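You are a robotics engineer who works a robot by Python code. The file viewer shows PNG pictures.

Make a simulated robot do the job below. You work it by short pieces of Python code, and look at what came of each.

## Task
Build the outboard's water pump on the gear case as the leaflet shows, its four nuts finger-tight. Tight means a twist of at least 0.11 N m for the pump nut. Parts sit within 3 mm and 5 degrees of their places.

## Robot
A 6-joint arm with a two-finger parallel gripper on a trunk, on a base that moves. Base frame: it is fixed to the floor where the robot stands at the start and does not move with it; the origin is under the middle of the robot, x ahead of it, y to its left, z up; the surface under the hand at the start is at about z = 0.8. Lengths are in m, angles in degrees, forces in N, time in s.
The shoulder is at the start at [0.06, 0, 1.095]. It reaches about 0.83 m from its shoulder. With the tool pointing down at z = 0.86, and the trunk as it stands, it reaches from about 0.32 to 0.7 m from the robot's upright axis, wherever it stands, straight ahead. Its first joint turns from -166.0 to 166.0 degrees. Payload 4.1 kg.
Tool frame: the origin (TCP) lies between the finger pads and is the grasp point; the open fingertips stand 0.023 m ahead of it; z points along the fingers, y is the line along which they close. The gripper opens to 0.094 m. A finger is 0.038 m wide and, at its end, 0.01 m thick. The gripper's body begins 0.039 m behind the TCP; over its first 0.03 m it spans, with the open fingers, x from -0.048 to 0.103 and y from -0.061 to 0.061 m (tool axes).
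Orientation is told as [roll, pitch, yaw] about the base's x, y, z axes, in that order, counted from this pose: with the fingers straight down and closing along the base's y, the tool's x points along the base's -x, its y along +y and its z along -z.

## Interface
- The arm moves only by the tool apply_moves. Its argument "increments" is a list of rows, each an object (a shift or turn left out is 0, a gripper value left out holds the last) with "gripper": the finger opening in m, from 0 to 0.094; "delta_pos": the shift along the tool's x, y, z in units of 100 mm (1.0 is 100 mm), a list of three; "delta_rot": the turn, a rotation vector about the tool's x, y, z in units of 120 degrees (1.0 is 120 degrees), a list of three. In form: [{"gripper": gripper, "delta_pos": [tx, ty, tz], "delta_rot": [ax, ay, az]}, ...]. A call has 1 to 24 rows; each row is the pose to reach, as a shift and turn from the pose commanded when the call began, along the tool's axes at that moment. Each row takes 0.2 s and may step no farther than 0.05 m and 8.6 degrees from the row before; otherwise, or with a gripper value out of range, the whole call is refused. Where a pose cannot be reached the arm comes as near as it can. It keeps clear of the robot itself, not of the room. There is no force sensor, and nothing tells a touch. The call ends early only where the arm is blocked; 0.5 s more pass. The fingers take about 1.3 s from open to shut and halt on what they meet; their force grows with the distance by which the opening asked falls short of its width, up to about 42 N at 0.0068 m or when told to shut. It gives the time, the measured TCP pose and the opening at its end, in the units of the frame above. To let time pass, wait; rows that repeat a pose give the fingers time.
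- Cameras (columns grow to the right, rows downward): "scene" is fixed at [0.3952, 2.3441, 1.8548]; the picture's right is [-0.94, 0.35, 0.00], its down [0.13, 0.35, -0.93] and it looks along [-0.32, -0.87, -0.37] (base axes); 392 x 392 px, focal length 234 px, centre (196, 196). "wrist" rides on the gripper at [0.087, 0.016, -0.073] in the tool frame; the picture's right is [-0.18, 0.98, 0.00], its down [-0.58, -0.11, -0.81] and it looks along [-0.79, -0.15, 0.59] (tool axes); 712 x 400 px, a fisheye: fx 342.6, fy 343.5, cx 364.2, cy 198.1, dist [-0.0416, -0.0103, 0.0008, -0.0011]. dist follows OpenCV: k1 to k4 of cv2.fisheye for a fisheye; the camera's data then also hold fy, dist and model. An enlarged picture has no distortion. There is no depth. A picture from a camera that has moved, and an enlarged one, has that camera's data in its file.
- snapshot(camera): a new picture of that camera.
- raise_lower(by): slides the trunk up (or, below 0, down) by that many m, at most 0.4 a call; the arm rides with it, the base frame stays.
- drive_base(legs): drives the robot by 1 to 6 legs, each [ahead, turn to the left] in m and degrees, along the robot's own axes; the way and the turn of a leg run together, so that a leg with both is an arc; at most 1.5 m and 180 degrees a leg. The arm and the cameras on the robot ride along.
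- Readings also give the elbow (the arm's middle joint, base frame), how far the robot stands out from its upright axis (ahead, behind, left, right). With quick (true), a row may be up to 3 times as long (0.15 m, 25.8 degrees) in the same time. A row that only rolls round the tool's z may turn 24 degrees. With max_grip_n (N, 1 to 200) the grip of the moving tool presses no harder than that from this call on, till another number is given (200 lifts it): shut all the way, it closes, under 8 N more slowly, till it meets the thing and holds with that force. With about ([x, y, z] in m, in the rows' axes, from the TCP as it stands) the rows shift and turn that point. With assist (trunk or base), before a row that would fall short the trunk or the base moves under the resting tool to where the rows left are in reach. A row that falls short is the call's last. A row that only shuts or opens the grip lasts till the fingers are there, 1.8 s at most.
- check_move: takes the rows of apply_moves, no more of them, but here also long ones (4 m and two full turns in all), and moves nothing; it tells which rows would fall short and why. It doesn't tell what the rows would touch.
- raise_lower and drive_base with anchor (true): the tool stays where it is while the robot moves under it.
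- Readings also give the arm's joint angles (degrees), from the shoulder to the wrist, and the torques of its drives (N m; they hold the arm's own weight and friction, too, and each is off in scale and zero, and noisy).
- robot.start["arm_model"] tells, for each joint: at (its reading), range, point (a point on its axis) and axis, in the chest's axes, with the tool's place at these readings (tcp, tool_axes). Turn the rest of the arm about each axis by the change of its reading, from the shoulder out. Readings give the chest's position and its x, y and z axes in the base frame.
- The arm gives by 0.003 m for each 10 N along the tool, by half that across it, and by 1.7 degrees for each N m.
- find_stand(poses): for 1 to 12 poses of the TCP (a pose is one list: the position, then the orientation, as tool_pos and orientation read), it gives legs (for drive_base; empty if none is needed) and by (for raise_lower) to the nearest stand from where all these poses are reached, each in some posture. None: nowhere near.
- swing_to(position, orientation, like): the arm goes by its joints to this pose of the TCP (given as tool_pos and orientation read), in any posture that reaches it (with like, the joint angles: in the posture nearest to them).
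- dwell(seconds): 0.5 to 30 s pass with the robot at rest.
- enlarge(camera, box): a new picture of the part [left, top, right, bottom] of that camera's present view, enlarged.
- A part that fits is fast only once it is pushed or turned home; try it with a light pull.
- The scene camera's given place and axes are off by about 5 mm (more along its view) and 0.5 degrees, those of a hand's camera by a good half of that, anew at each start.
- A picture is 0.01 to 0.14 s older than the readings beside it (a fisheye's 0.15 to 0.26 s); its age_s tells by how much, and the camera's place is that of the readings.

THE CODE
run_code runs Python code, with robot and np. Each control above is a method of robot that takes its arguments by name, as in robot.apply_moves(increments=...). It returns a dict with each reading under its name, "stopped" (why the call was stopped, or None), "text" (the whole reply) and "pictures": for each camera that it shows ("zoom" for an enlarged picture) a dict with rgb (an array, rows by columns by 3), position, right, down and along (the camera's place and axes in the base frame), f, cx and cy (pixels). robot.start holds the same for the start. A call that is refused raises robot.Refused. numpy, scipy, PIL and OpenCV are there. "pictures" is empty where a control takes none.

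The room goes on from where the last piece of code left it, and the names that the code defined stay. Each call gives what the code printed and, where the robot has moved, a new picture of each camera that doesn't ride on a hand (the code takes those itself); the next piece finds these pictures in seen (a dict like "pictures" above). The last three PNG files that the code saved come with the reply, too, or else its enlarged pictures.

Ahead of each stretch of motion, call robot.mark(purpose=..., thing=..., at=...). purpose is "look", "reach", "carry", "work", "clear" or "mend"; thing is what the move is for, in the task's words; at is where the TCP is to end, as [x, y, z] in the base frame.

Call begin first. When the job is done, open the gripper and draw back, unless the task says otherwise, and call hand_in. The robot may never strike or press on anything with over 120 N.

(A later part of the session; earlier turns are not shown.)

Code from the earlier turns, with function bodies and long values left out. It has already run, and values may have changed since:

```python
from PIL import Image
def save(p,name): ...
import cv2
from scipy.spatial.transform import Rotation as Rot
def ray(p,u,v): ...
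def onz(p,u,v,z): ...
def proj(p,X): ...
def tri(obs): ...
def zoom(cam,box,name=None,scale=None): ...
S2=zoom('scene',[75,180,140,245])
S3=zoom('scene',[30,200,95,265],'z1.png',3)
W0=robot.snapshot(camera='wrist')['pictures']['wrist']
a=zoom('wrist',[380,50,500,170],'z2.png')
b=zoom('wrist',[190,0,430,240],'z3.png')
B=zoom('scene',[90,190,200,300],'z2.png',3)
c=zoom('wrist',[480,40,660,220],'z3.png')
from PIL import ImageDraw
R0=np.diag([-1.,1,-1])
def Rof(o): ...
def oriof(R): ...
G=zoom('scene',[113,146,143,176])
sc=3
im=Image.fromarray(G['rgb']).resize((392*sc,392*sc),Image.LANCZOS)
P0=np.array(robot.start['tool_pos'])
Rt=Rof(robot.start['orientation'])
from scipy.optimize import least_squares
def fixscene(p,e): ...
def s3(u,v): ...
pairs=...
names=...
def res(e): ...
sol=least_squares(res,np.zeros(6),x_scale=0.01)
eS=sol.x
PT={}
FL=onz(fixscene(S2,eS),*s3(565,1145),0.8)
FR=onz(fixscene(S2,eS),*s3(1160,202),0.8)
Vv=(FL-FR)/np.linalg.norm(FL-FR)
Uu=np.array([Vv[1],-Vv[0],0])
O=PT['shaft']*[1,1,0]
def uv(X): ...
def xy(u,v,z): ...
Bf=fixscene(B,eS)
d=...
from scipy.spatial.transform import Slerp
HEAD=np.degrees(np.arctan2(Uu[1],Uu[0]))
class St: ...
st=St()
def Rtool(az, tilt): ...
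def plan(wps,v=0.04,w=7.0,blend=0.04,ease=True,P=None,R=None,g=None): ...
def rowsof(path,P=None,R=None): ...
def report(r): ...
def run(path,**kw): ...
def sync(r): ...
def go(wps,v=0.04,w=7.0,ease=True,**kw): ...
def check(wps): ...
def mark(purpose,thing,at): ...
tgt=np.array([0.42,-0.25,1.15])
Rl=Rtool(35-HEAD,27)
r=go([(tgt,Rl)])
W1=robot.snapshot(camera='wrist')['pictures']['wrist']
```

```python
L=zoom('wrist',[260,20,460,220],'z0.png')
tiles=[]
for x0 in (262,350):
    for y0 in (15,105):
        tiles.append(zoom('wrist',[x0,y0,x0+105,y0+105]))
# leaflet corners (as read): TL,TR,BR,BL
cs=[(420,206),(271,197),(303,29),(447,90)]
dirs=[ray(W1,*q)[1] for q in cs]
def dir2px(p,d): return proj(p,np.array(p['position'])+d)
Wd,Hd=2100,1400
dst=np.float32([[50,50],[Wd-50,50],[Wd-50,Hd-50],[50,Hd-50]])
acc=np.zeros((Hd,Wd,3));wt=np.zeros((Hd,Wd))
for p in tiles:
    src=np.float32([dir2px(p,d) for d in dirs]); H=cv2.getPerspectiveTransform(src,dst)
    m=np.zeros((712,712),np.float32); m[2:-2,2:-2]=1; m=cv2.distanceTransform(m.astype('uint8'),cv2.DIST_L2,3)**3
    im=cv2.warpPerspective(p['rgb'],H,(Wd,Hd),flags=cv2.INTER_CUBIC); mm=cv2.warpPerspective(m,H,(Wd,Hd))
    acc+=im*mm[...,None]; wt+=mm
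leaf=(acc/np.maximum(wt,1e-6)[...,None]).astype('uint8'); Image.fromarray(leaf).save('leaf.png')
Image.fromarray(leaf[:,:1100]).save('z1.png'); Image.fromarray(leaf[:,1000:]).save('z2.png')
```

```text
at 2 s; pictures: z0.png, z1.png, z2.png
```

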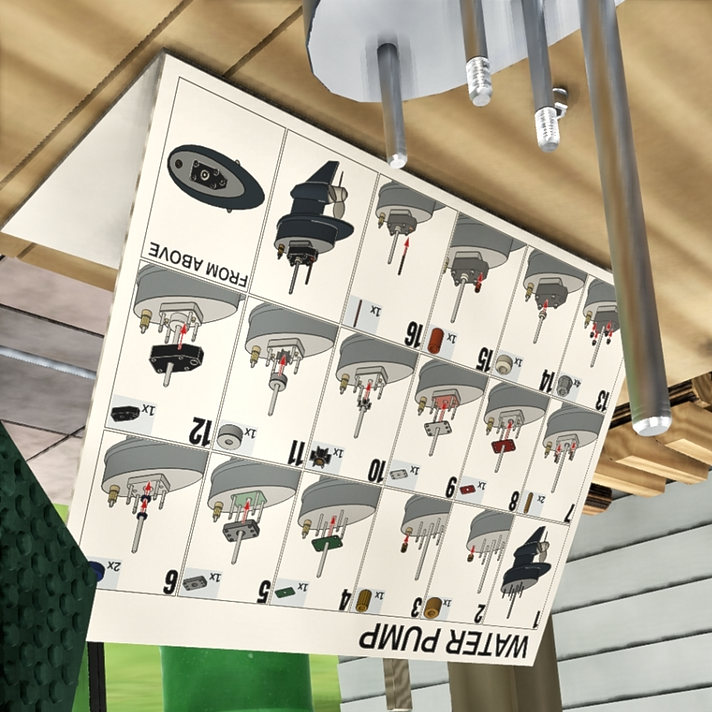

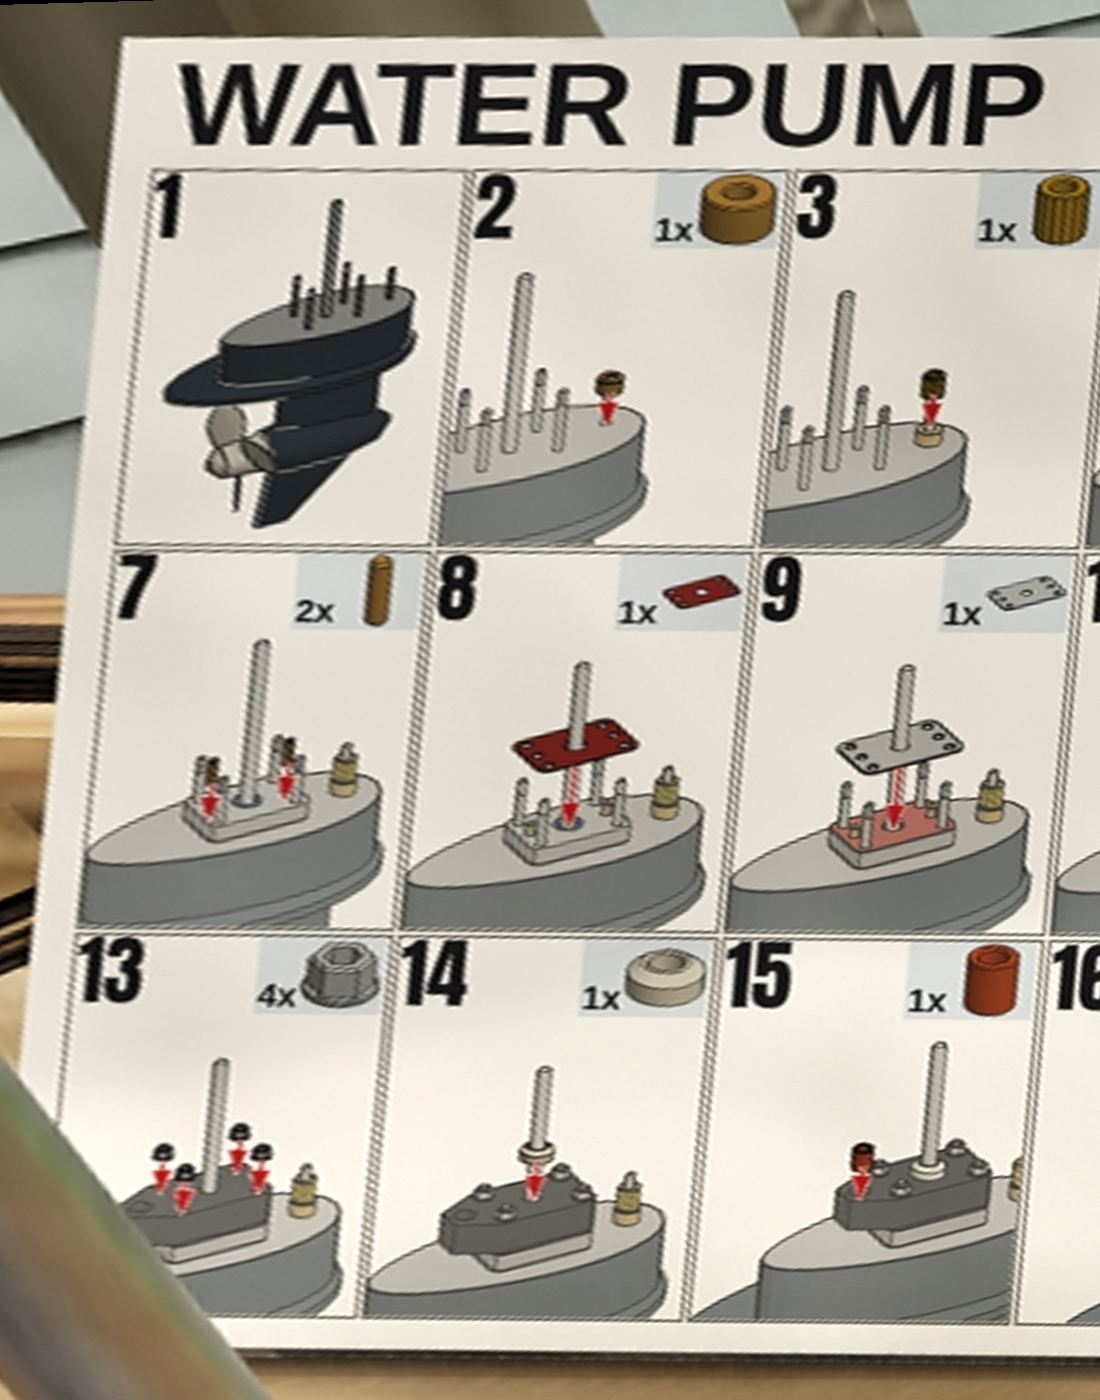

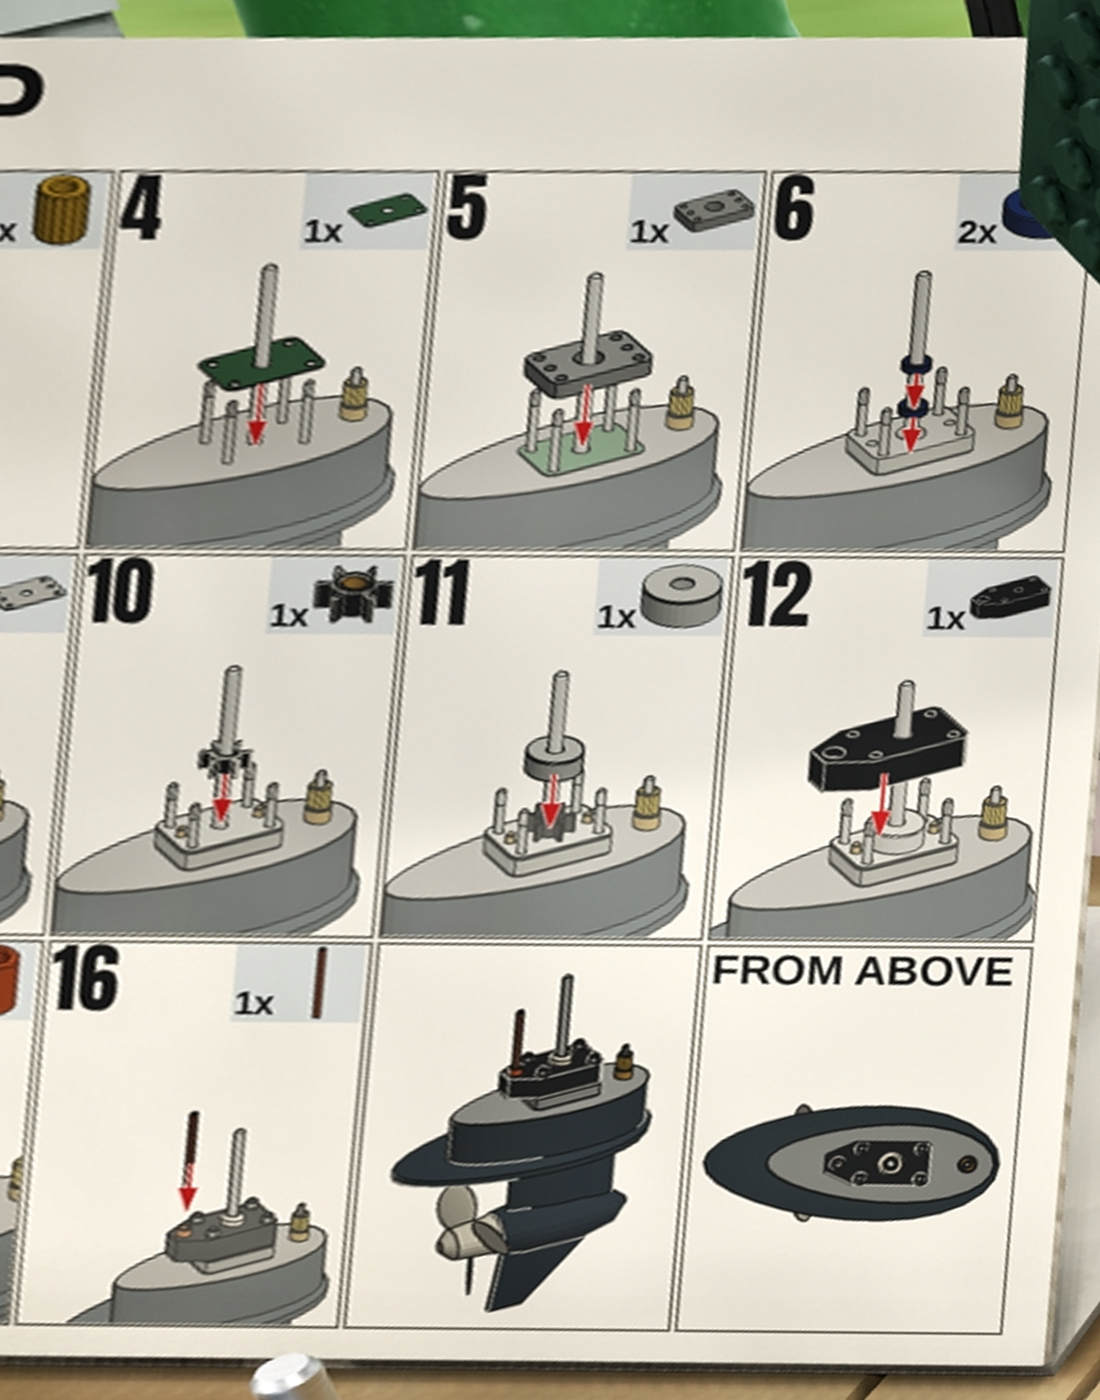

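```python
views={}
def keep(name,p): 
    p=dict(p); p['Pc']=st.P.copy(); p['Rc']=st.R.copy(); p['Pm']=np.array(st.last['tool_pos']); p['Rm']=Rof(st.last['orientation']); views[name]=p; return p
d1=keep('L_studs',zoom('wrist',[345,0,485,140],'z1.png',1.5))
d2=keep('L_plates',zoom('wrist',[500,0,620,100],'z2.png',1.5))
d3=keep('L_far',zoom('wrist',[50,0,220,60],'z3.png',1.5))
for p in (d1,d2,d3): print(p['f'],p['cx'],p['cy'])
```

```text
1331.4 111.7 939.7
911.7 -398.5 928.1
423.6 908.3 908.3
at 2 s; pictures: z1.png, z2.png, z3.png
```

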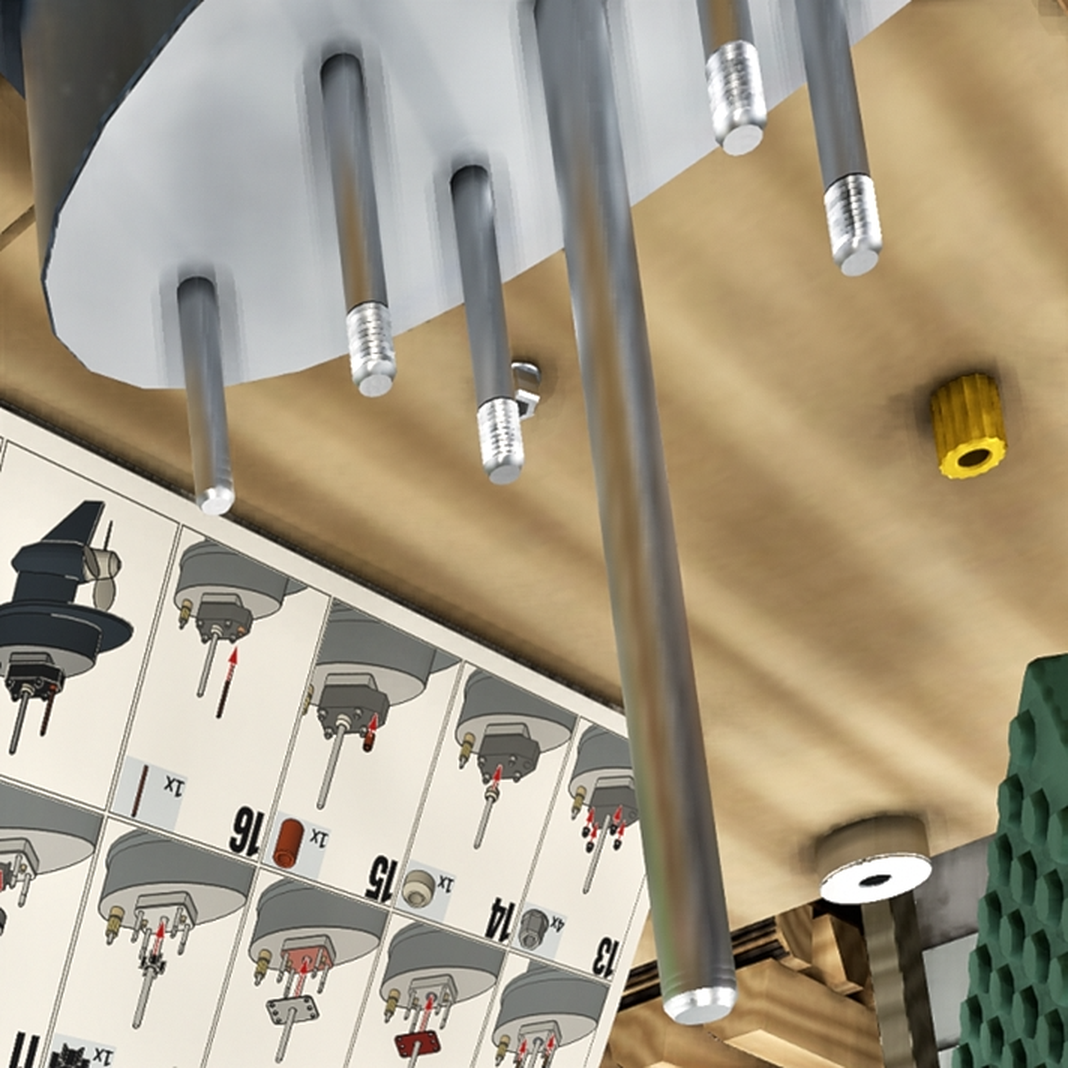

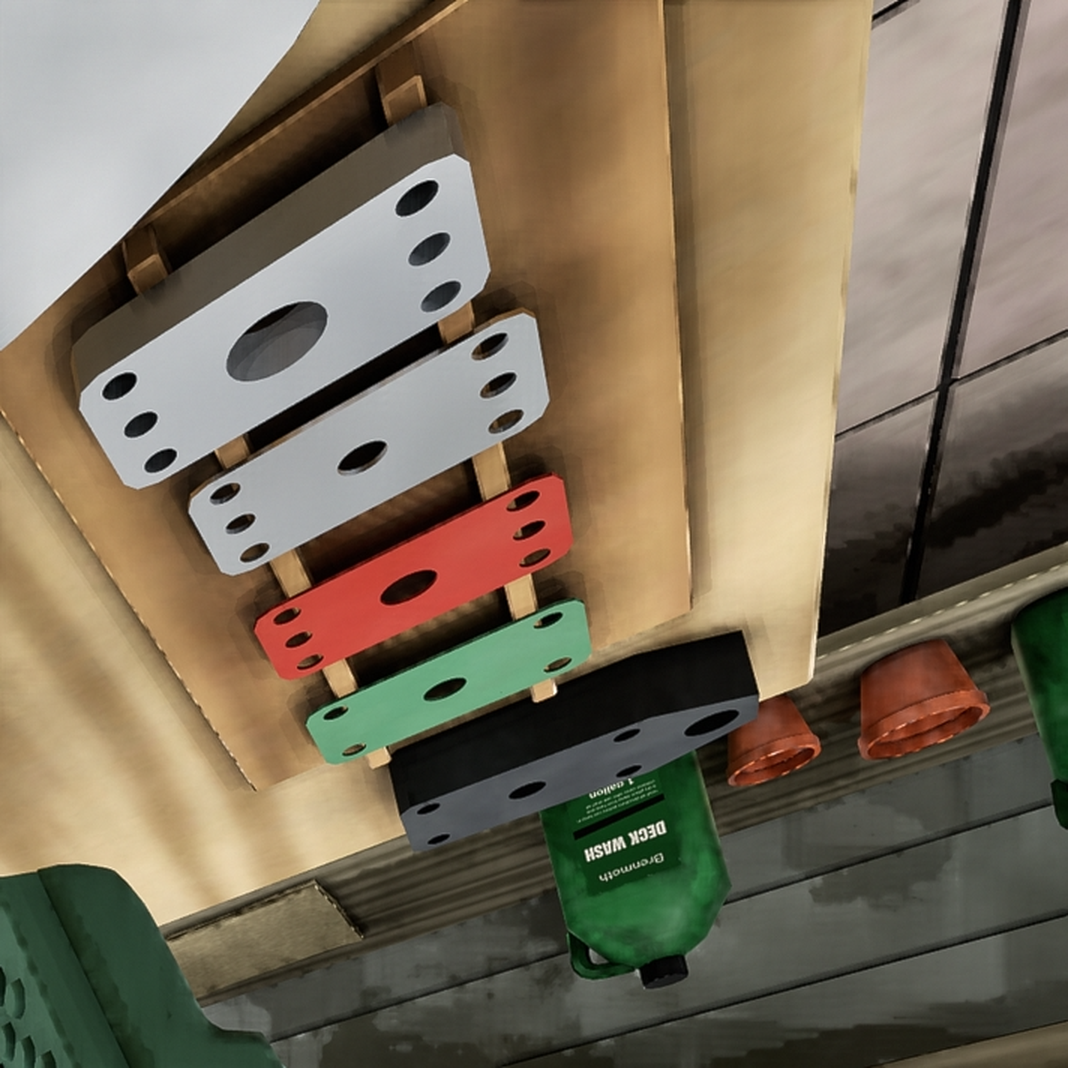

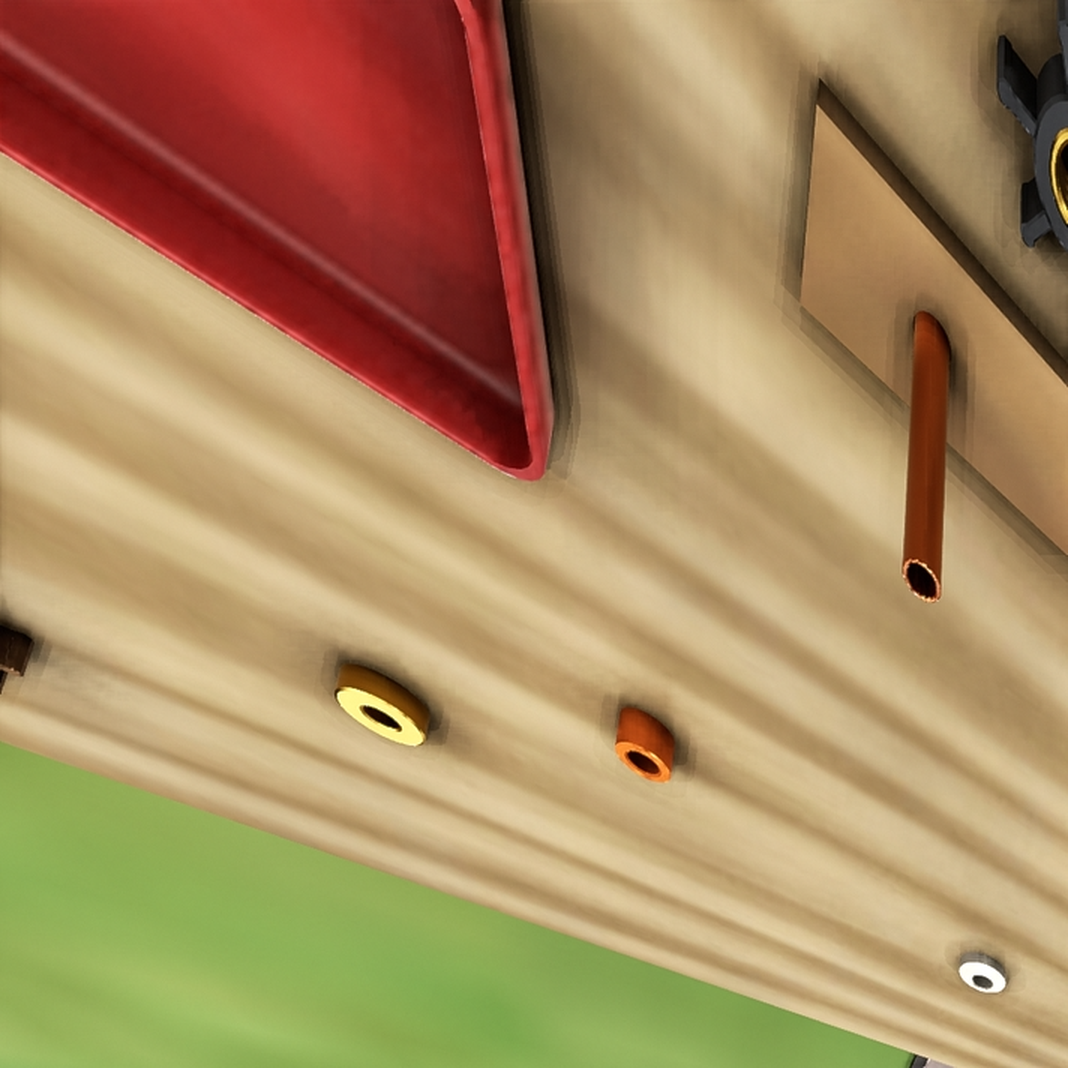

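```python
def camR(p): return np.array([p['right'],p['down'],p['along']],float).T
def fixwrist(p,e,dp=None):
    q=dict(p); Rc=camR(p); Rn=Rc@Rot.from_rotvec(e[:3]).as_matrix(); pos=np.array(p['position'])+Rc@e[3:6]
    if dp is not None:
        Rd=Rot.from_rotvec(dp[:3]).as_matrix(); Rn=Rd@Rn; pos=pos+dp[3:6]
    q['right'],q['down'],q['along']=Rn.T; q['position']=pos; return q
OBS=[]  # (picture, pose id or 'S', point name, u, v, sigma px)
def add(p,pid,sc,d,sig=1.0):
    for k,(u,v) in d.items(): OBS.append((p,pid,k,u/sc,v/sc,sig))
def holes(n,aft,fwd,ctr):
    d={n+'_c':ctr}; ks='RML' if len(aft)==3 else 'RL'
    for k,q in zip(ks,aft): d[n+'_a'+k]=q
    for k,q in zip(ks,fwd): d[n+'_f'+k]=q
    return d
add(c,0,1,{'sNL':(289,499),'sNR':(236,492),'yellow':(410,490),'blue1':(122,122),'cup':(476,605),'red_c':(662,355),**holes('base',[(493,289),(518,294),(543,299)],[(391,380),(413,384),(436,387)],(463,341)),**holes('plate',[(603,288),(626,292),(649,297)],[(494,375),(513,379),(533,383)],(567,337))},1.2)
add(a,0,1,{'imp':(275,237),'tube':(162,617),'dow1':(331,443),'dow2':(487,464)},1.5); add(b,0,1,{'brass':(393,607),'orange':(488,584),'white':(646,630),'blue2':(122,107)})
add(d2,1,1.5,{**holes('base',[(417,198),(429,248),(441,296)],[(120,386),(141,424),(160,461)],(277,341)),**holes('plate',[(490,345),(498,383),(505,421)],[(224,492),(239,522),(254,552)],(362,456)),**holes('red',[(522,501),(529,530),(535,558)],[(287,615),(298,639),(310,662)],(409,585)),**holes('green',[(547,620),(557,664)],[(336,713),(353,749)],(444,688)),**holes('hous',[(626,735),(628,771)],[(428,809),(438,839)],(527,790)),'hous_o':(712,722)})
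add(d1,1,1.5,{'rod':(216,505),'rodb':(197,290),'sFR':(375,385),'sFRb':(341,68),'sFL':(502,473),'sFLb':(470,178),'sNR':(741,140),'sNL':(858,262),'shaft':(700,1013),'yellow':(973,457),'cup':(875,880)})
add(d3,1,1.5,{'brass':(381,716),'orange':(643,761),'white':(982,980),'tube':(922,579)})
add(S2,'S',3,{**holes('base',[(692,607),(680,623),(668,640)],[(560,608),(546,624),(533,641)],(615,624)),**holes('plate',[(653,708),(640,726),(627,743)],[(519,709),(505,726),(491,744)],(572,726)),**holes('red',[(595,791),(581,809),(567,828)],[(453,791),(438,809),(422,829)],(510,810)),**holes('green',[(531,879),(499,920)],[(384,879),(351,921)],(440,900)),**holes('hous',[(476,973),(442,1019)],[(323,973),(286,1018)],(382,995)),'hous_o':(518,996),'rod':(324,368),'rodb':(337,445),'sFR':(431,328),'sFRb':(446,431),'sFL':(403,354),'sFLb':(419,460),'sNL':(531,354),'sNR':(558,329),'shaft':(445,134),'yellow':(250,762),'blue1':(916,439),'imp':(700,377),'tube':(597,228),'brass':(292,285),'orange':(322,320),'white':(126,432),'blue2':(932,213)},0.6)
add(S3,'S',3,{'cup':(458,692)},0.6)
eW=np.zeros(6)
from scipy.sparse import lil_matrix
def bundle(extra=None,sigP=0.0006,sigR=0.15,verbose=True):
    global eS,eW,PT,DP
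    from collections import Counter
    cnt={}
    for o in OBS: cnt.setdefault(o[2],set()).add(o[1])
    ns=[n for n in cnt if len(cnt[n])>1]; ob=[o for o in OBS if o[2] in ns]; ids=sorted({o[1] for o in ob if o[1]!='S'})
    X0=[tri([((fixscene(o[0],eS) if o[1]=='S' else fixwrist(o[0],eW)),o[3],o[4]) for o in ob if o[2]==n])[0] for n in ns]
    k0=12+6*len(ids)
    def f(x):
        out=[x[:3]/0.009,x[3:6]/0.006,x[6:9]/0.005,x[9:12]/0.003]
        D=x[12:k0].reshape(-1,6); out+=[D[:,:3].ravel()/np.radians(sigR),D[:,3:].ravel()/sigP]; X=x[k0:].reshape(-1,3); cache={}
        for p,pid,n,u,v,s in ob:
            if id(p) not in cache: cache[id(p)]=fixscene(p,x[:6]) if pid=='S' else fixwrist(p,x[6:12],D[ids.index(pid)])
            out.append((proj(cache[id(p)],X[ns.index(n)])-[u,v])/s)
        if extra: out.append(extra(x[6:12],dict(zip(ns,X))))
        return np.concatenate(out)
    s=least_squares(f,np.r_[eS,eW,np.zeros(6*len(ids)),np.ravel(X0)],x_scale=0.003,loss='soft_l1',f_scale=2)
    eS,eW=s.x[:6],s.x[6:12]; DP=dict(zip(ids,s.x[12:k0].reshape(-1,6))); PT.update(dict(zip(ns,s.x[k0:].reshape(-1,3))))
    sd=np.sqrt(np.diag(np.linalg.inv(s.jac.T@s.jac)))
    print('rms',np.sqrt(np.mean(s.fun**2)).round(2),'eW deg',np.degrees(eW[:3]).round(2),'mm',(eW[3:]*1000).round(2),'sd',np.degrees(sd[6:9]).round(2),(sd[9:12]*1000).round(2))
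    rr=s.fun[k0:k0+2*len(ob)].reshape(-1,2)
    for o,r_ in zip(ob,rr):
        if np.linalg.norm(r_)>3.5: print('  big',o[1],o[2],r_.round(1))
    if verbose:
        for i in ids: print('  pose',i,np.degrees(DP[i][:3]).round(2),(DP[i][3:]*1000).round(2))
    return ns
ns=bundle()
for n in ns: print(n,(uv(PT[n])*1000).round(1))
```

```text
rms 0.45 eW deg [-0.    0.07  0.16] mm [-2.69 -2.63 -0.67] sd [0.19 0.17 0.15] [2.33 2.79 1.74]
  pose 0 [ 0.02 -0.07 -0.07] [-0.14 -0.16  0.3 ]
  pose 1 [-0.04  0.04  0.06] [ 0.12  0.18 -0.31]
sNL [-34.5  18.7 937.4]
sNR [-34.5 -20.9 937.1]
yellow [ 37.4 278.9 818.9]
blue1 [-187.7 -158.9  804.9]
cup [198.4 554.6 817.4]
red_c [-116.9  330.6  816.9]
base_c [-110.1  148.5  831.7]
base_aR [-146.   128.7  831.8]
base_aM [-145.9  148.5  831.8]
base_aL [-145.8  168.9  831.8]
base_fR [-73.8 128.4 831.8]
base_fM [-73.6 148.3 831.7]
base_fL [-73.3 168.8 831.7]
plate_c [-117.5  241.1  817.2]
plate_aR [-153.5  221.   817.4]
plate_aM [-153.3  241.1  817.1]
plate_aL [-153.   261.   817.7]
plate_fR [-81.6 221.  817.4]
plate_fM [-81.3 240.2 817.5]
plate_fL [-81.  260.3 817.8]
imp [ -29.9 -237.4  815.3]
tube [  29.  -261.4  907.3]
brass [ 298.1 -410.4  811.4]
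orange [ 244.6 -330.9  817.8]
white [ 304.4 -174.1  808. ]
blue2 [ -93.  -548.2  806.5]
red_aR [-152.8  311.6  817.1]
red_aM [-152.9  331.3  817.5]
red_aL [-152.8  351.4  817.7]
red_fR [-80.8 310.8 817.2]
red_fM [-80.5 330.3 817.6]
red_fL [-80.4 351.1 817.6]
green_c [-116.   421.4  817.1]
green_aR [-152.2  401.5  817.3]
green_aL [-152.   441.7  817.4]
green_fR [-80.4 401.1 817.7]
green_fL [-79.7 440.8 817.4]
hous_c [-131.8  529.5  829.2]
hous_aR [-168.4  510.6  829.2]
hous_aL [-167.2  550.7  829.2]
hous_fR [-96.2 508.9 829. ]
hous_fL [-94.9 548.4 829.1]
hous_o [-196.1  531.6  829.1]
rod [ 93.5  -1.4 922.4]
rodb [ 93.   -1.4 873.1]
sFR [ 37.1 -21.7 937.6]
sFRb [ 37.2 -21.1 872.4]
sFL [ 37.6  17.7 937.6]
sFLb [ 37.6  19.4 872.3]
shaft [   1.6   -1.8 1062.8]
at 2 s; pictures: none, as the robot has not moved
```

```python
def cam(p,pid=None): return fixwrist(p,eW,DP.get(pid) if pid is not None else None)
def rad(p,pid,sc,X,pts):
    q=cam(p,pid); out=[]
    for u,v in pts:
        o,d=ray(q,u/sc,v/sc); n=np.cross(d,[0,0,1]); n/=np.linalg.norm(n); out.append((o-X)@n*1000)
    return np.round(out,2),round(abs(out[0]-out[1]),2)
print('shaft',rad(d1,1,1.5,PT['shaft'],[(657,950),(731,950)]),rad(d1,1,1.5,PT['shaft'],[(561,200),(630,200)]))
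print('stud',rad(d1,1,1.5,PT['sFR'],[(344,280),(385,280)]),'thread',rad(d1,1,1.5,PT['sFR'],[(347,340),(393,340)]))
print('rod',rad(d1,1,1.5,PT['rod'],[(190,440),(228,440)]))
print('yellow',rad(d1,1,1.5,PT['yellow'],[(935,440),(1005,440)]),'hole',rad(d1,1,1.5,PT['yellow'],[(957,459),(991,455)]))
print('cup',rad(d1,1,1.5,PT['cup'],[(820,885),(932,868)]),'hole',rad(d1,1,1.5,PT['cup'],[(857,882),(891,877)]))
print('brass',rad(b,0,1,PT['brass'],[(380,605),(406,606)]),'orange',rad(b,0,1,PT['orange'],[(477,580),(498,580)]),'white',rad(b,0,1,PT['white'],[(630,627),(661,627)]))
print('dowel',rad(a,0,1,onz(cam(a,0),331,443,0.83),[(314,425),(341,425)]),'tube',rad(a,0,1,PT['tube'],[(143,600),(178,600)]))
def topview(p,pid,cu,cv_,z,half,res,name=None):
    q=cam(p,pid) if pid!='S' else fixscene(p,eS); n=int(2*half/res); g=(np.arange(n)+0.5-n/2)*res
    VV,UU=np.meshgrid(cv_-g,cu-g); X=O+UU[...,None]*Uu+VV[...,None]*Vv+[0,0,z]
    px=proj(q,X.reshape(-1,3)).reshape(n,n,2).astype('float32')-0.5
    im=cv2.remap(p['rgb'],px[...,0],px[...,1],cv2.INTER_CUBIC)
    if name: Image.fromarray(im).save(name)
    return im
ims=[topview(d2,1,*uv(PT[n]),0.08,0.00025) for n in('base_c','plate_c','red_c','green_c','hous_c')]+[topview(a,0,*uv(PT['imp']),0.08,0.00025)]
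Image.fromarray(np.vstack([np.hstack(ims[:3]),np.hstack(ims[3:])])).save('z1.png')
```

```text
shaft (array([ 5.37, -6.13]), np.float64(11.5)) (array([ 4.83, -6.64]), np.float64(11.47))
stud (array([ 3.36, -3.87]), np.float64(7.23)) thread (array([ 4.01, -4.06]), np.float64(8.07))
rod (array([ 4.06, -3.75]), np.float64(7.81))
yellow (array([ 9.4 , -9.01]), np.float64(18.41)) hole (array([ 4.39, -4.71]), np.float64(9.1))
cup (array([ 23.11, -24.16]), np.float64(47.27)) hole (array([ 7.45, -6.9 ]), np.float64(14.35))
brass (array([ 11.65, -11.33]), np.float64(22.98)) orange (array([ 9.06, -8.9 ]), np.float64(17.96)) white (array([ 14.28, -14.69]), np.float64(28.98))
dowel (array([ 3.75, -3.92]), np.float64(7.67)) tube (array([ 4.41, -4.93]), np.float64(9.34))
at 2 s; pictures: z1.png
```

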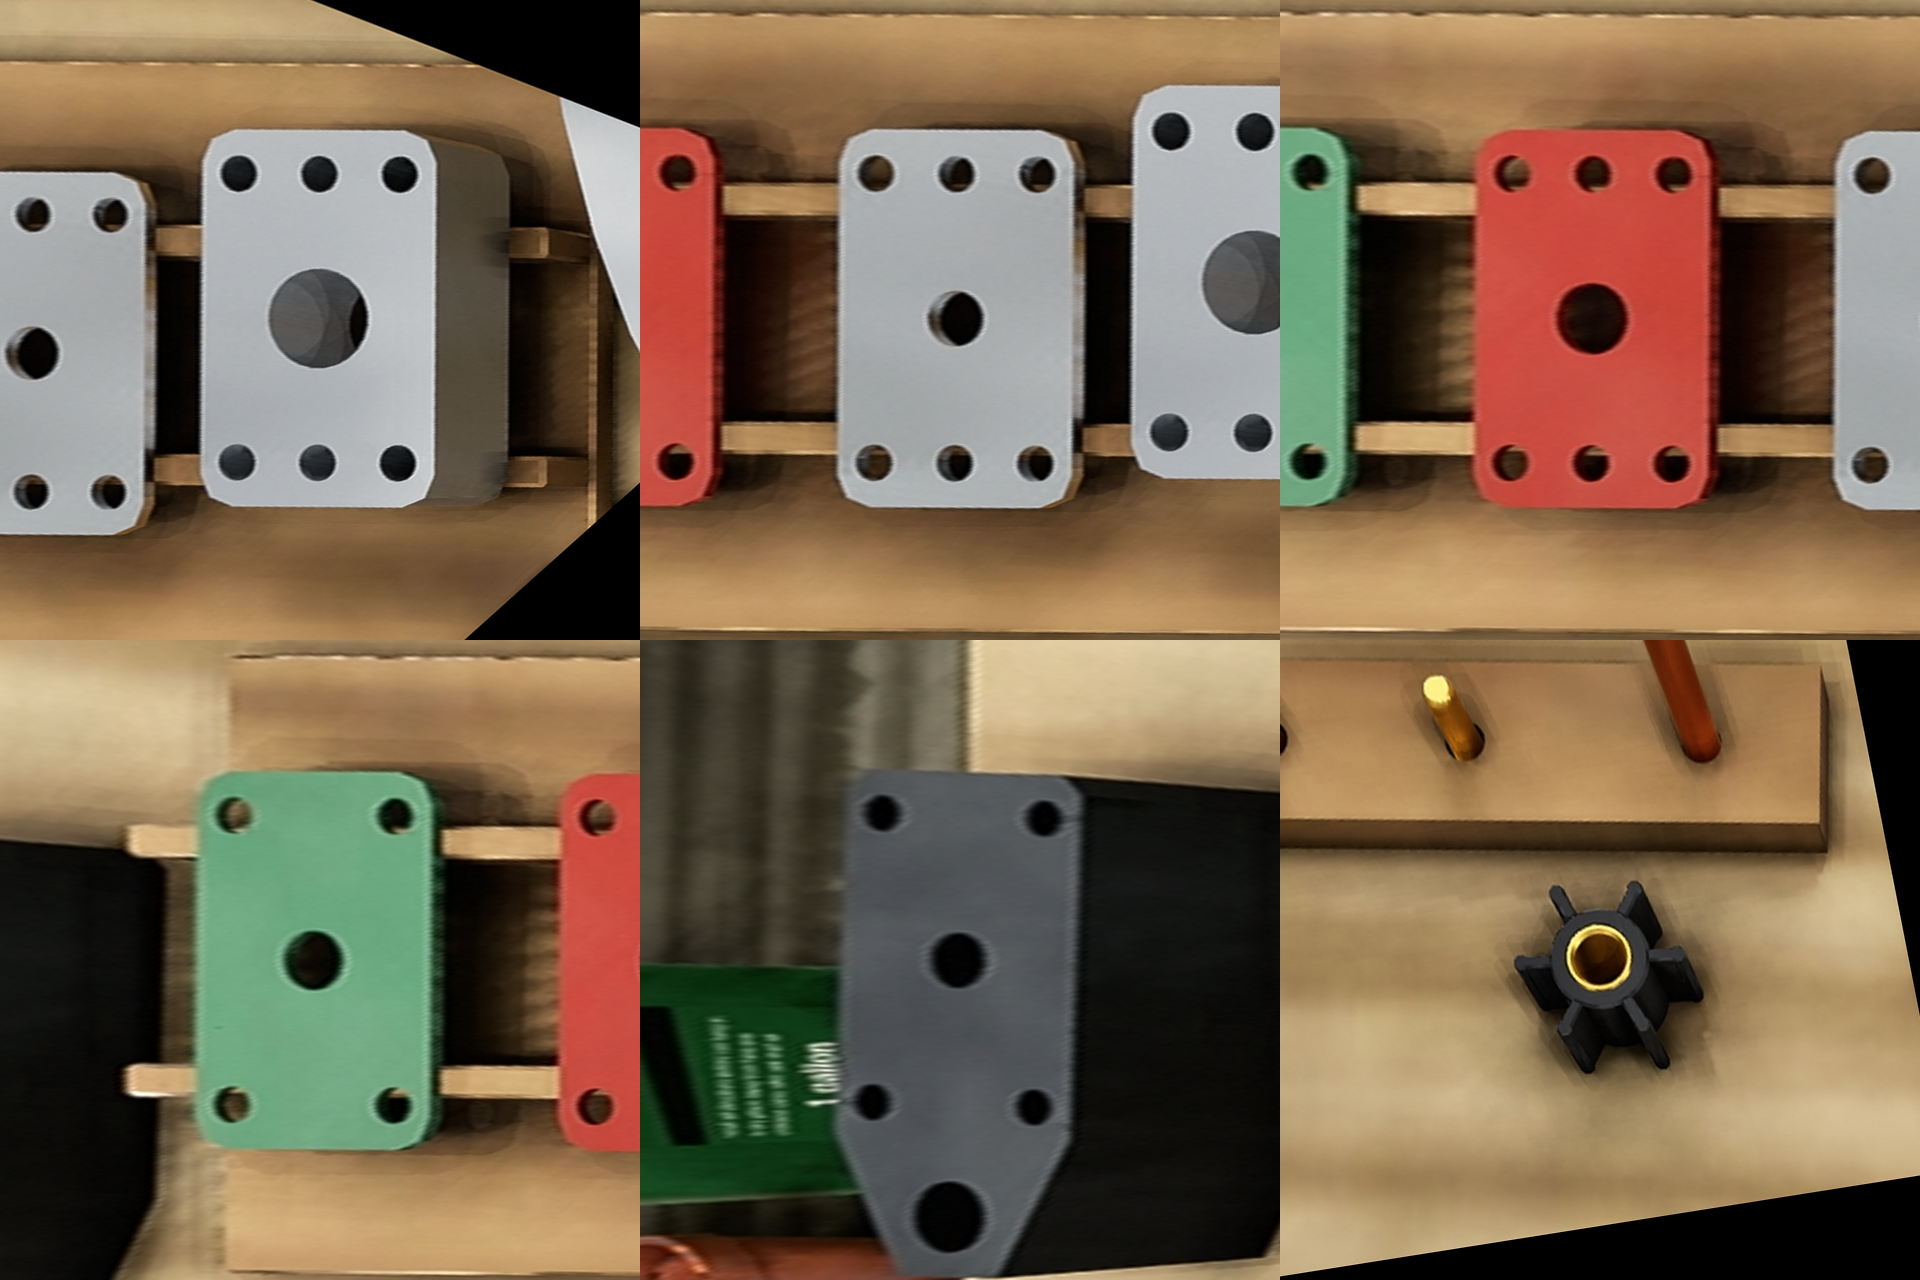

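```python
Pm=np.array(st.last['tool_pos']); Rm=Rof(st.last['orientation'])
q=proj(fixscene(seen['scene'],eS),Pm+Rm@[0,0,-0.06]); print(q)
G2=zoom('scene',[q[0]-13,q[1]-13,q[0]+13,q[1]+13])
im=Image.fromarray(G2['rgb']).resize((1176,1176),Image.LANCZOS); d=ImageDraw.Draw(im)
def boxlines(lo,hi):
    import itertools
    cs=np.array(list(itertools.product(*zip(lo,hi))))
    return [(cs[i],cs[j]) for i in range(8) for j in range(i) if (cs[i]!=cs[j]).sum()==1]
for lo,hi,col in (((-0.019,0.047,-0.012),(0.019,0.057,0.023),'red'),((-0.019,-0.057,-0.012),(0.019,-0.047,0.023),'red'),((-0.048,-0.02,-0.078),(-0.025,0.02,-0.039),'yellow')):
    for A_,B_ in boxlines(lo,hi):
        e=proj(fixscene(G2,eS),[Pm+Rm@A_,Pm+Rm@B_])*3; d.line(e.ravel().tolist(),fill=col)
im.save('z1.png')
fL=keep('fL',zoom('wrist',[150,105,320,305],'z2.png',1.5)); fR=keep('fR',zoom('wrist',[440,70,620,285],'z3.png',1.5))
```

```text
[113.6812 168.02  ]
at 2 s; pictures: z1.png, z2.png, z3.png
```

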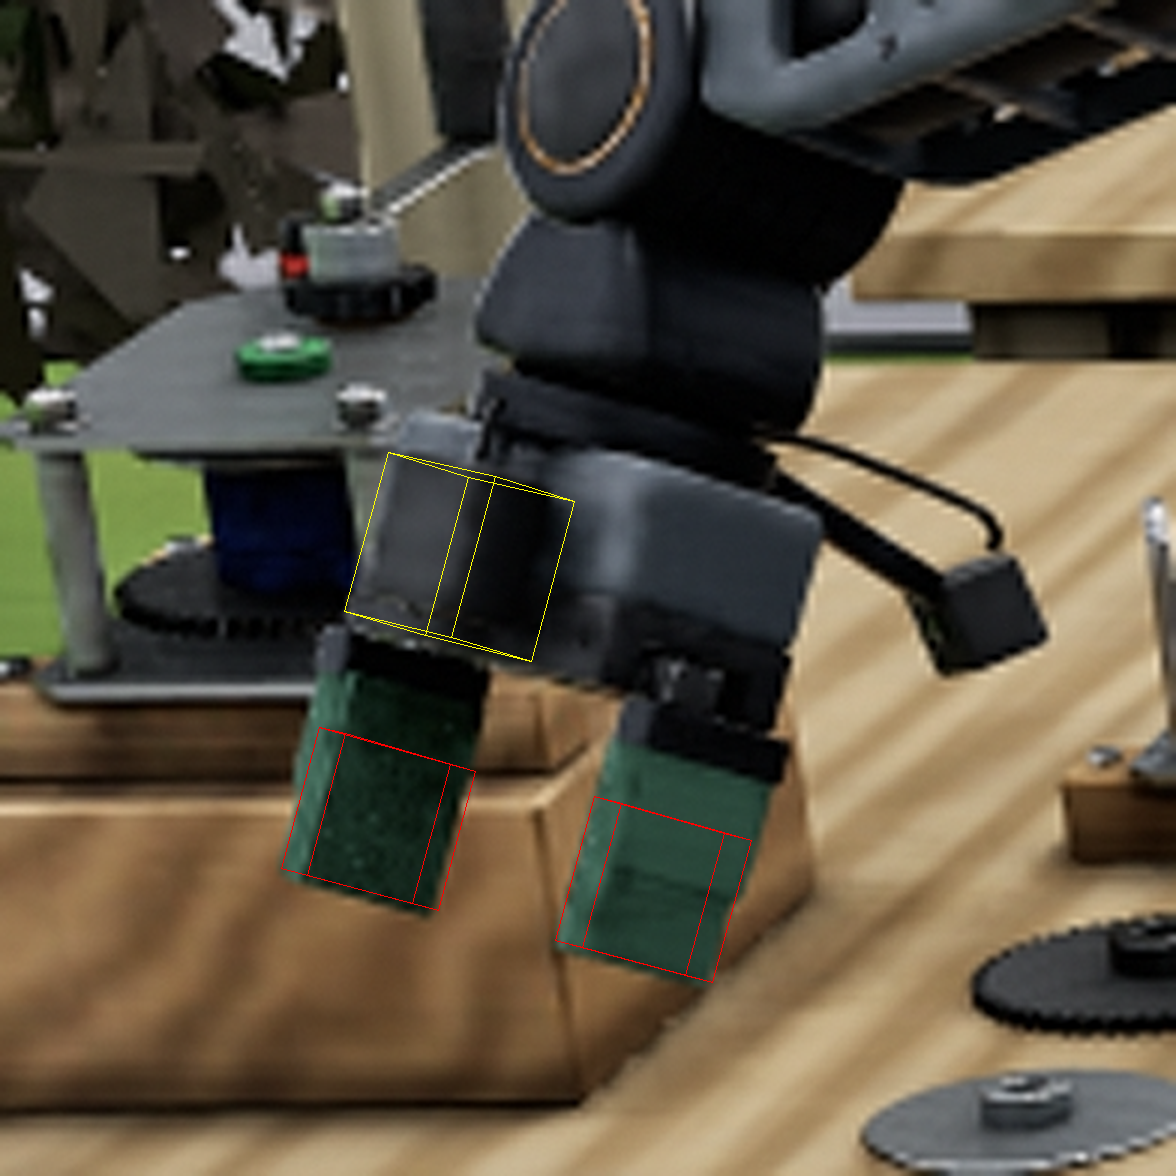

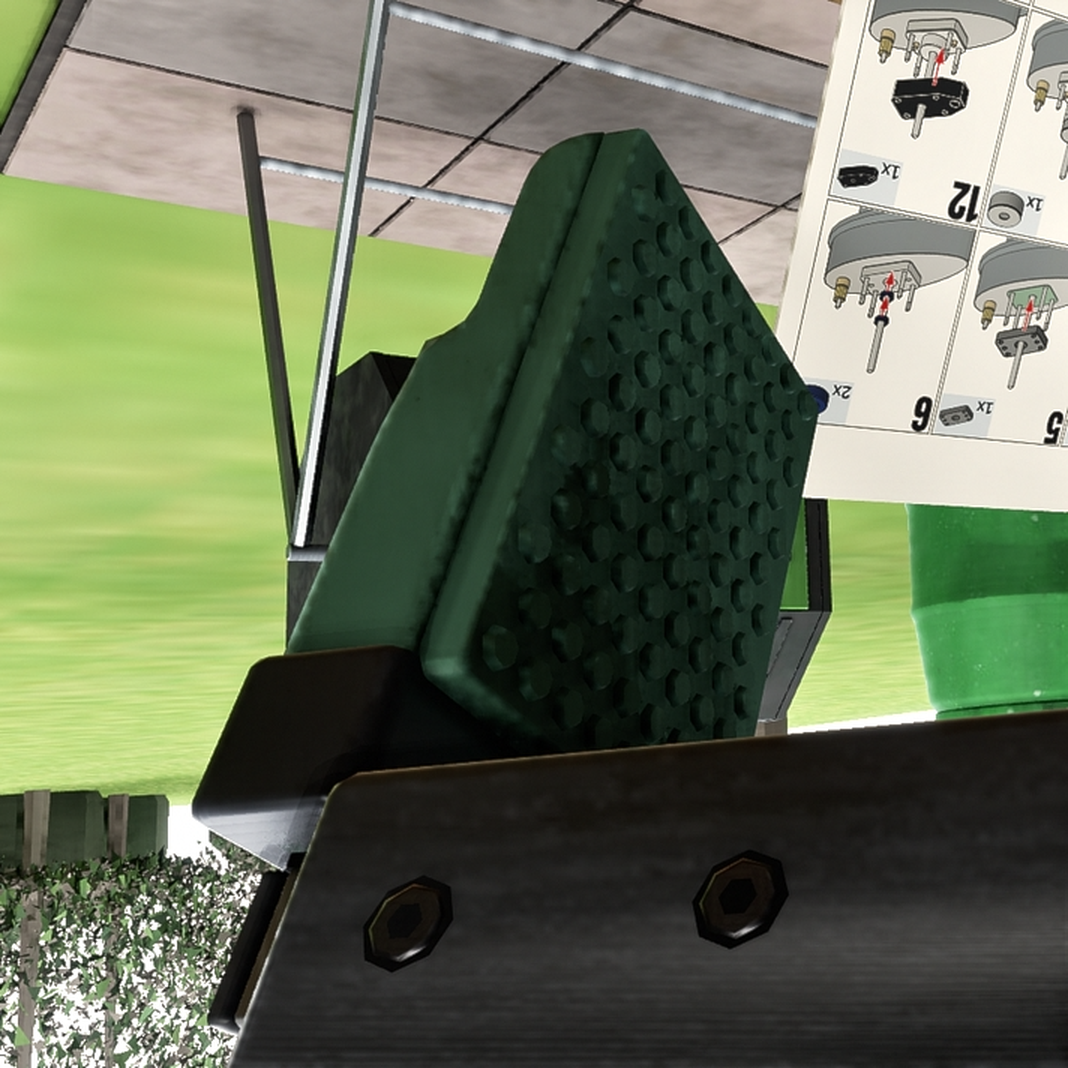

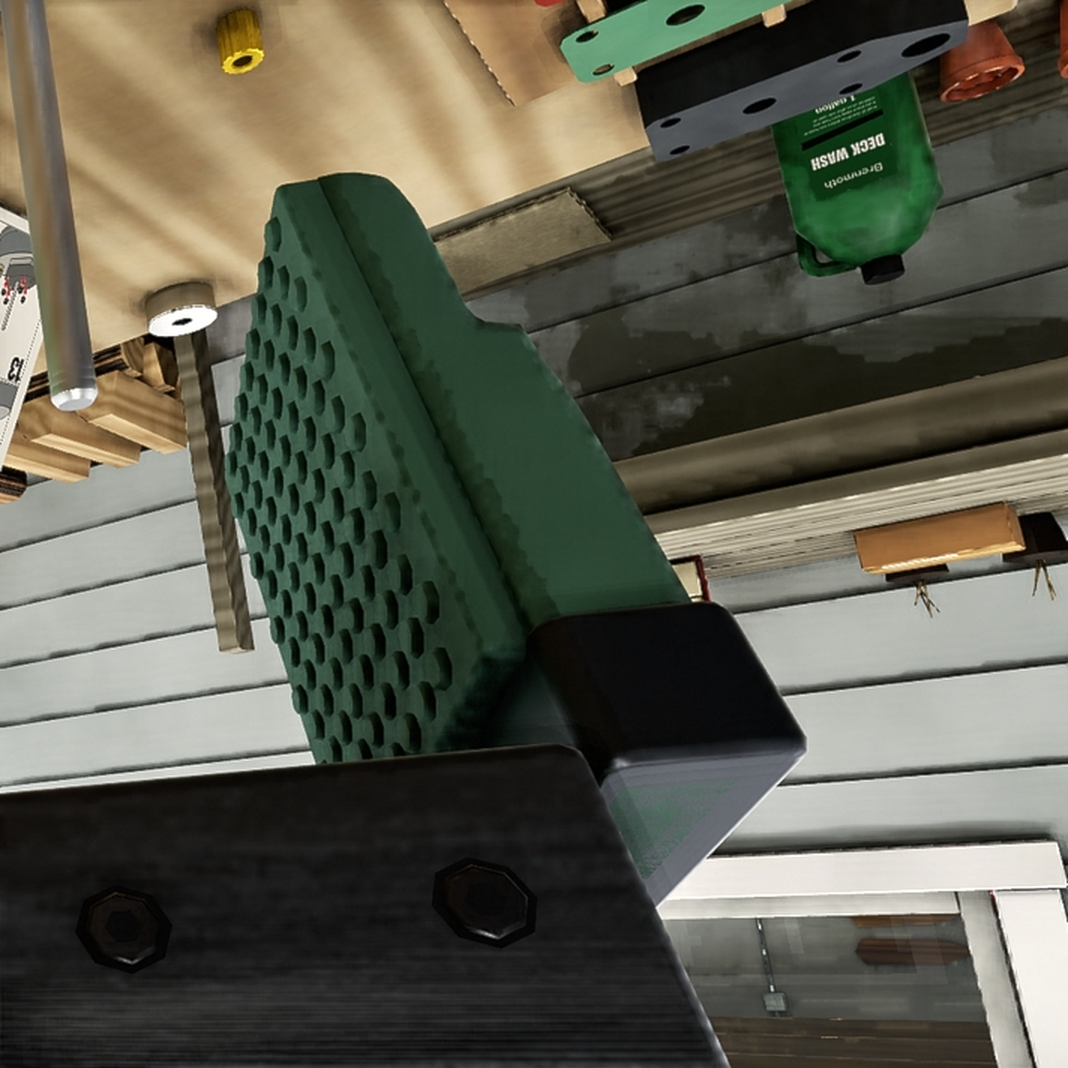

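```python
def nominal(p,Pm,Rm): return Rm.T@(np.array(p['position'])-Pm), Rm.T@camR(p)
n0=nominal(W0,np.array(robot.start['tool_pos']),Rof(robot.start['orientation'])); n1=nominal(W1,Pm,Rm)
print(n0[0],n1[0]); print(n0[1].T,n1[1].T)
CT=(n0[0]+n1[0])/2; CR=Rot.from_matrix([n0[1],n1[1]]).mean().as_matrix()
def toolcam(p,e=None):
    q=dict(p); q['position']=CT; q['right'],q['down'],q['along']=CR.T; return fixwrist(q,eW if e is None else e)
def onplane(q,u,v,n,c0):
    o,d=ray(q,u,v); n=np.array(n,float); return o+d*(c0-o@n)/(d@n)
FO=[(fL,(0.019,-0.0472,0.023),(644,127)),(fL,(-0.019,-0.0472,0.023),(817,402)),(fR,(0.019,0.0472,0.023),(275,183)),(fR,(-0.019,0.0472,0.023),(225,452))]
for p,X,(u,v) in FO: print(X,(u,v),proj(toolcam(p,np.zeros(6)),X)*1.5,proj(toolcam(p),X)*1.5)
def extra(e,X): return np.concatenate([(proj(toolcam(p,e),Xf)*1.5-[u,v])/3.0 for p,Xf,(u,v) in FO])
ns=bundle(extra)
for p,X,(u,v) in FO: print(X,(u,v),proj(toolcam(p),X)*1.5)
for nm,p,L_ in (('R',fR,[(276,184),(318,178),(400,195),(425,225),(468,318),(520,326),(600,440),(690,600),(722,608),(805,742),(535,628),(490,660),(607,772)]),('L',fL,[(643,128),(603,133),(535,165),(466,322),(425,343),(288,650),(255,662),(193,810),(420,650),(470,672)])):
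    print(nm,[(onplane(toolcam(p),u/1.5,v/1.5,(1,0,0),0.019)[1:]*1000).round(1).tolist() for u,v in L_])
print('body',[(onplane(toolcam(p),u/1.5,v/1.5,(0,0,1),-0.039)*1000).round(1).tolist() for p,u,v in ((fR,570,745),(fL,340,778))])
zb=0.812
print('dowel',[uv(onz(cam(a,0),u,v,zb)) for u,v in ((324,408),(477,430),(135,380))])
for zt in (0.826,0.83,0.834): print(zt,[uv(onz(cam(a,0),u,v,zt)) for u,v in ((331,443),(487,464))])
print('block',[uv(onz(cam(a,0),u,v,z)) for u,v,z in ((54,292,0.8),(56,313,0.81),(590,367,0.8),(598,390,0.81),(24,421,0.81),(545,488,0.81))])
```

```text
[ 0.0877  0.0174 -0.0729] [ 0.0874  0.0152 -0.0743]
[[-0.1826  0.9833  0.0032]
 [-0.5817 -0.1054 -0.8066]
 [-0.7927 -0.149   0.5911]] [[-0.1867  0.9824 -0.0013]
 [-0.5809 -0.1114 -0.8064]
 [-0.7922 -0.1498  0.5914]]
(0.019, -0.0472, 0.023) (644, 127) [597.8514 112.2958] [631.0242 147.79  ]
(-0.019, -0.0472, 0.023) (817, 402) [788.061 405.092] [814.1694 432.132 ]
(0.019, 0.0472, 0.023) (275, 183) [242.947  171.2034] [267.7337 202.9403]
(-0.019, 0.0472, 0.023) (225, 452) [196.7038 475.0645] [216.5222 498.0657]
rms 0.72 eW deg [-0.17  0.1   0.17] mm [-3.57 -0.65 -1.24] sd [0.19 0.15 0.14] [0.42 0.49 0.4 ]
  pose 0 [ 0.04 -0.03 -0.07] [-0.24 -0.17  0.22]
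  pose 1 [-0.1   0.03  0.06] [ 0.22  0.19 -0.24]
(0.019, -0.0472, 0.023) (644, 127) [642.9197 120.727 ]
(-0.019, -0.0472, 0.023) (817, 402) [823.2085 408.7481]
(0.019, 0.0472, 0.023) (275, 183) [274.7117 178.6047]
(-0.019, 0.0472, 0.023) (225, 452) [221.7965 477.3198]
R [[47.1, 22.2], [50.6, 22.1], [56.1, 18.1], [56.7, 13.7], [56.2, 2.1], [59.4, 0.5], [60.3, -11.8], [60.1, -26.0], [61.6, -26.8], [61.8, -36.6], [50.8, -26.8], [47.5, -28.9], [51.0, -37.4]]
L [[-47.0, 22.0], [-50.6, 22.2], [-55.9, 19.5], [-56.6, 2.2], [-59.4, 0.6], [-60.2, -25.6], [-62.3, -26.3], [-62.2, -36.5], [-50.4, -26.7], [-46.3, -28.7]]
body [[25.7, 46.3, -39.0], [25.9, -46.4, -39.0]]
dowel [array([ 0.0308, -0.2014,  0.812 ]), array([ 0.0317, -0.1512,  0.812 ]), array([ 0.0295, -0.2617,  0.812 ])]
0.826 [array([ 0.0326, -0.2006,  0.826 ]), array([ 0.033 , -0.1502,  0.826 ])]
0.83 [array([ 0.0294, -0.2024,  0.83  ]), array([ 0.0299, -0.1525,  0.83  ])]
0.834 [array([ 0.0262, -0.2041,  0.834 ]), array([ 0.0267, -0.1547,  0.834 ])]
block [array([ 0.0112, -0.2903,  0.8   ]), array([ 0.0112, -0.2902,  0.81  ]), array([ 0.012 , -0.1204,  0.8   ]), array([ 0.0127, -0.1199,  0.81  ]), array([ 0.0517, -0.2913,  0.81  ]), array([ 0.0524, -0.1183,  0.81  ])]
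at 2 s; pictures: none, as the robot has not moved
```

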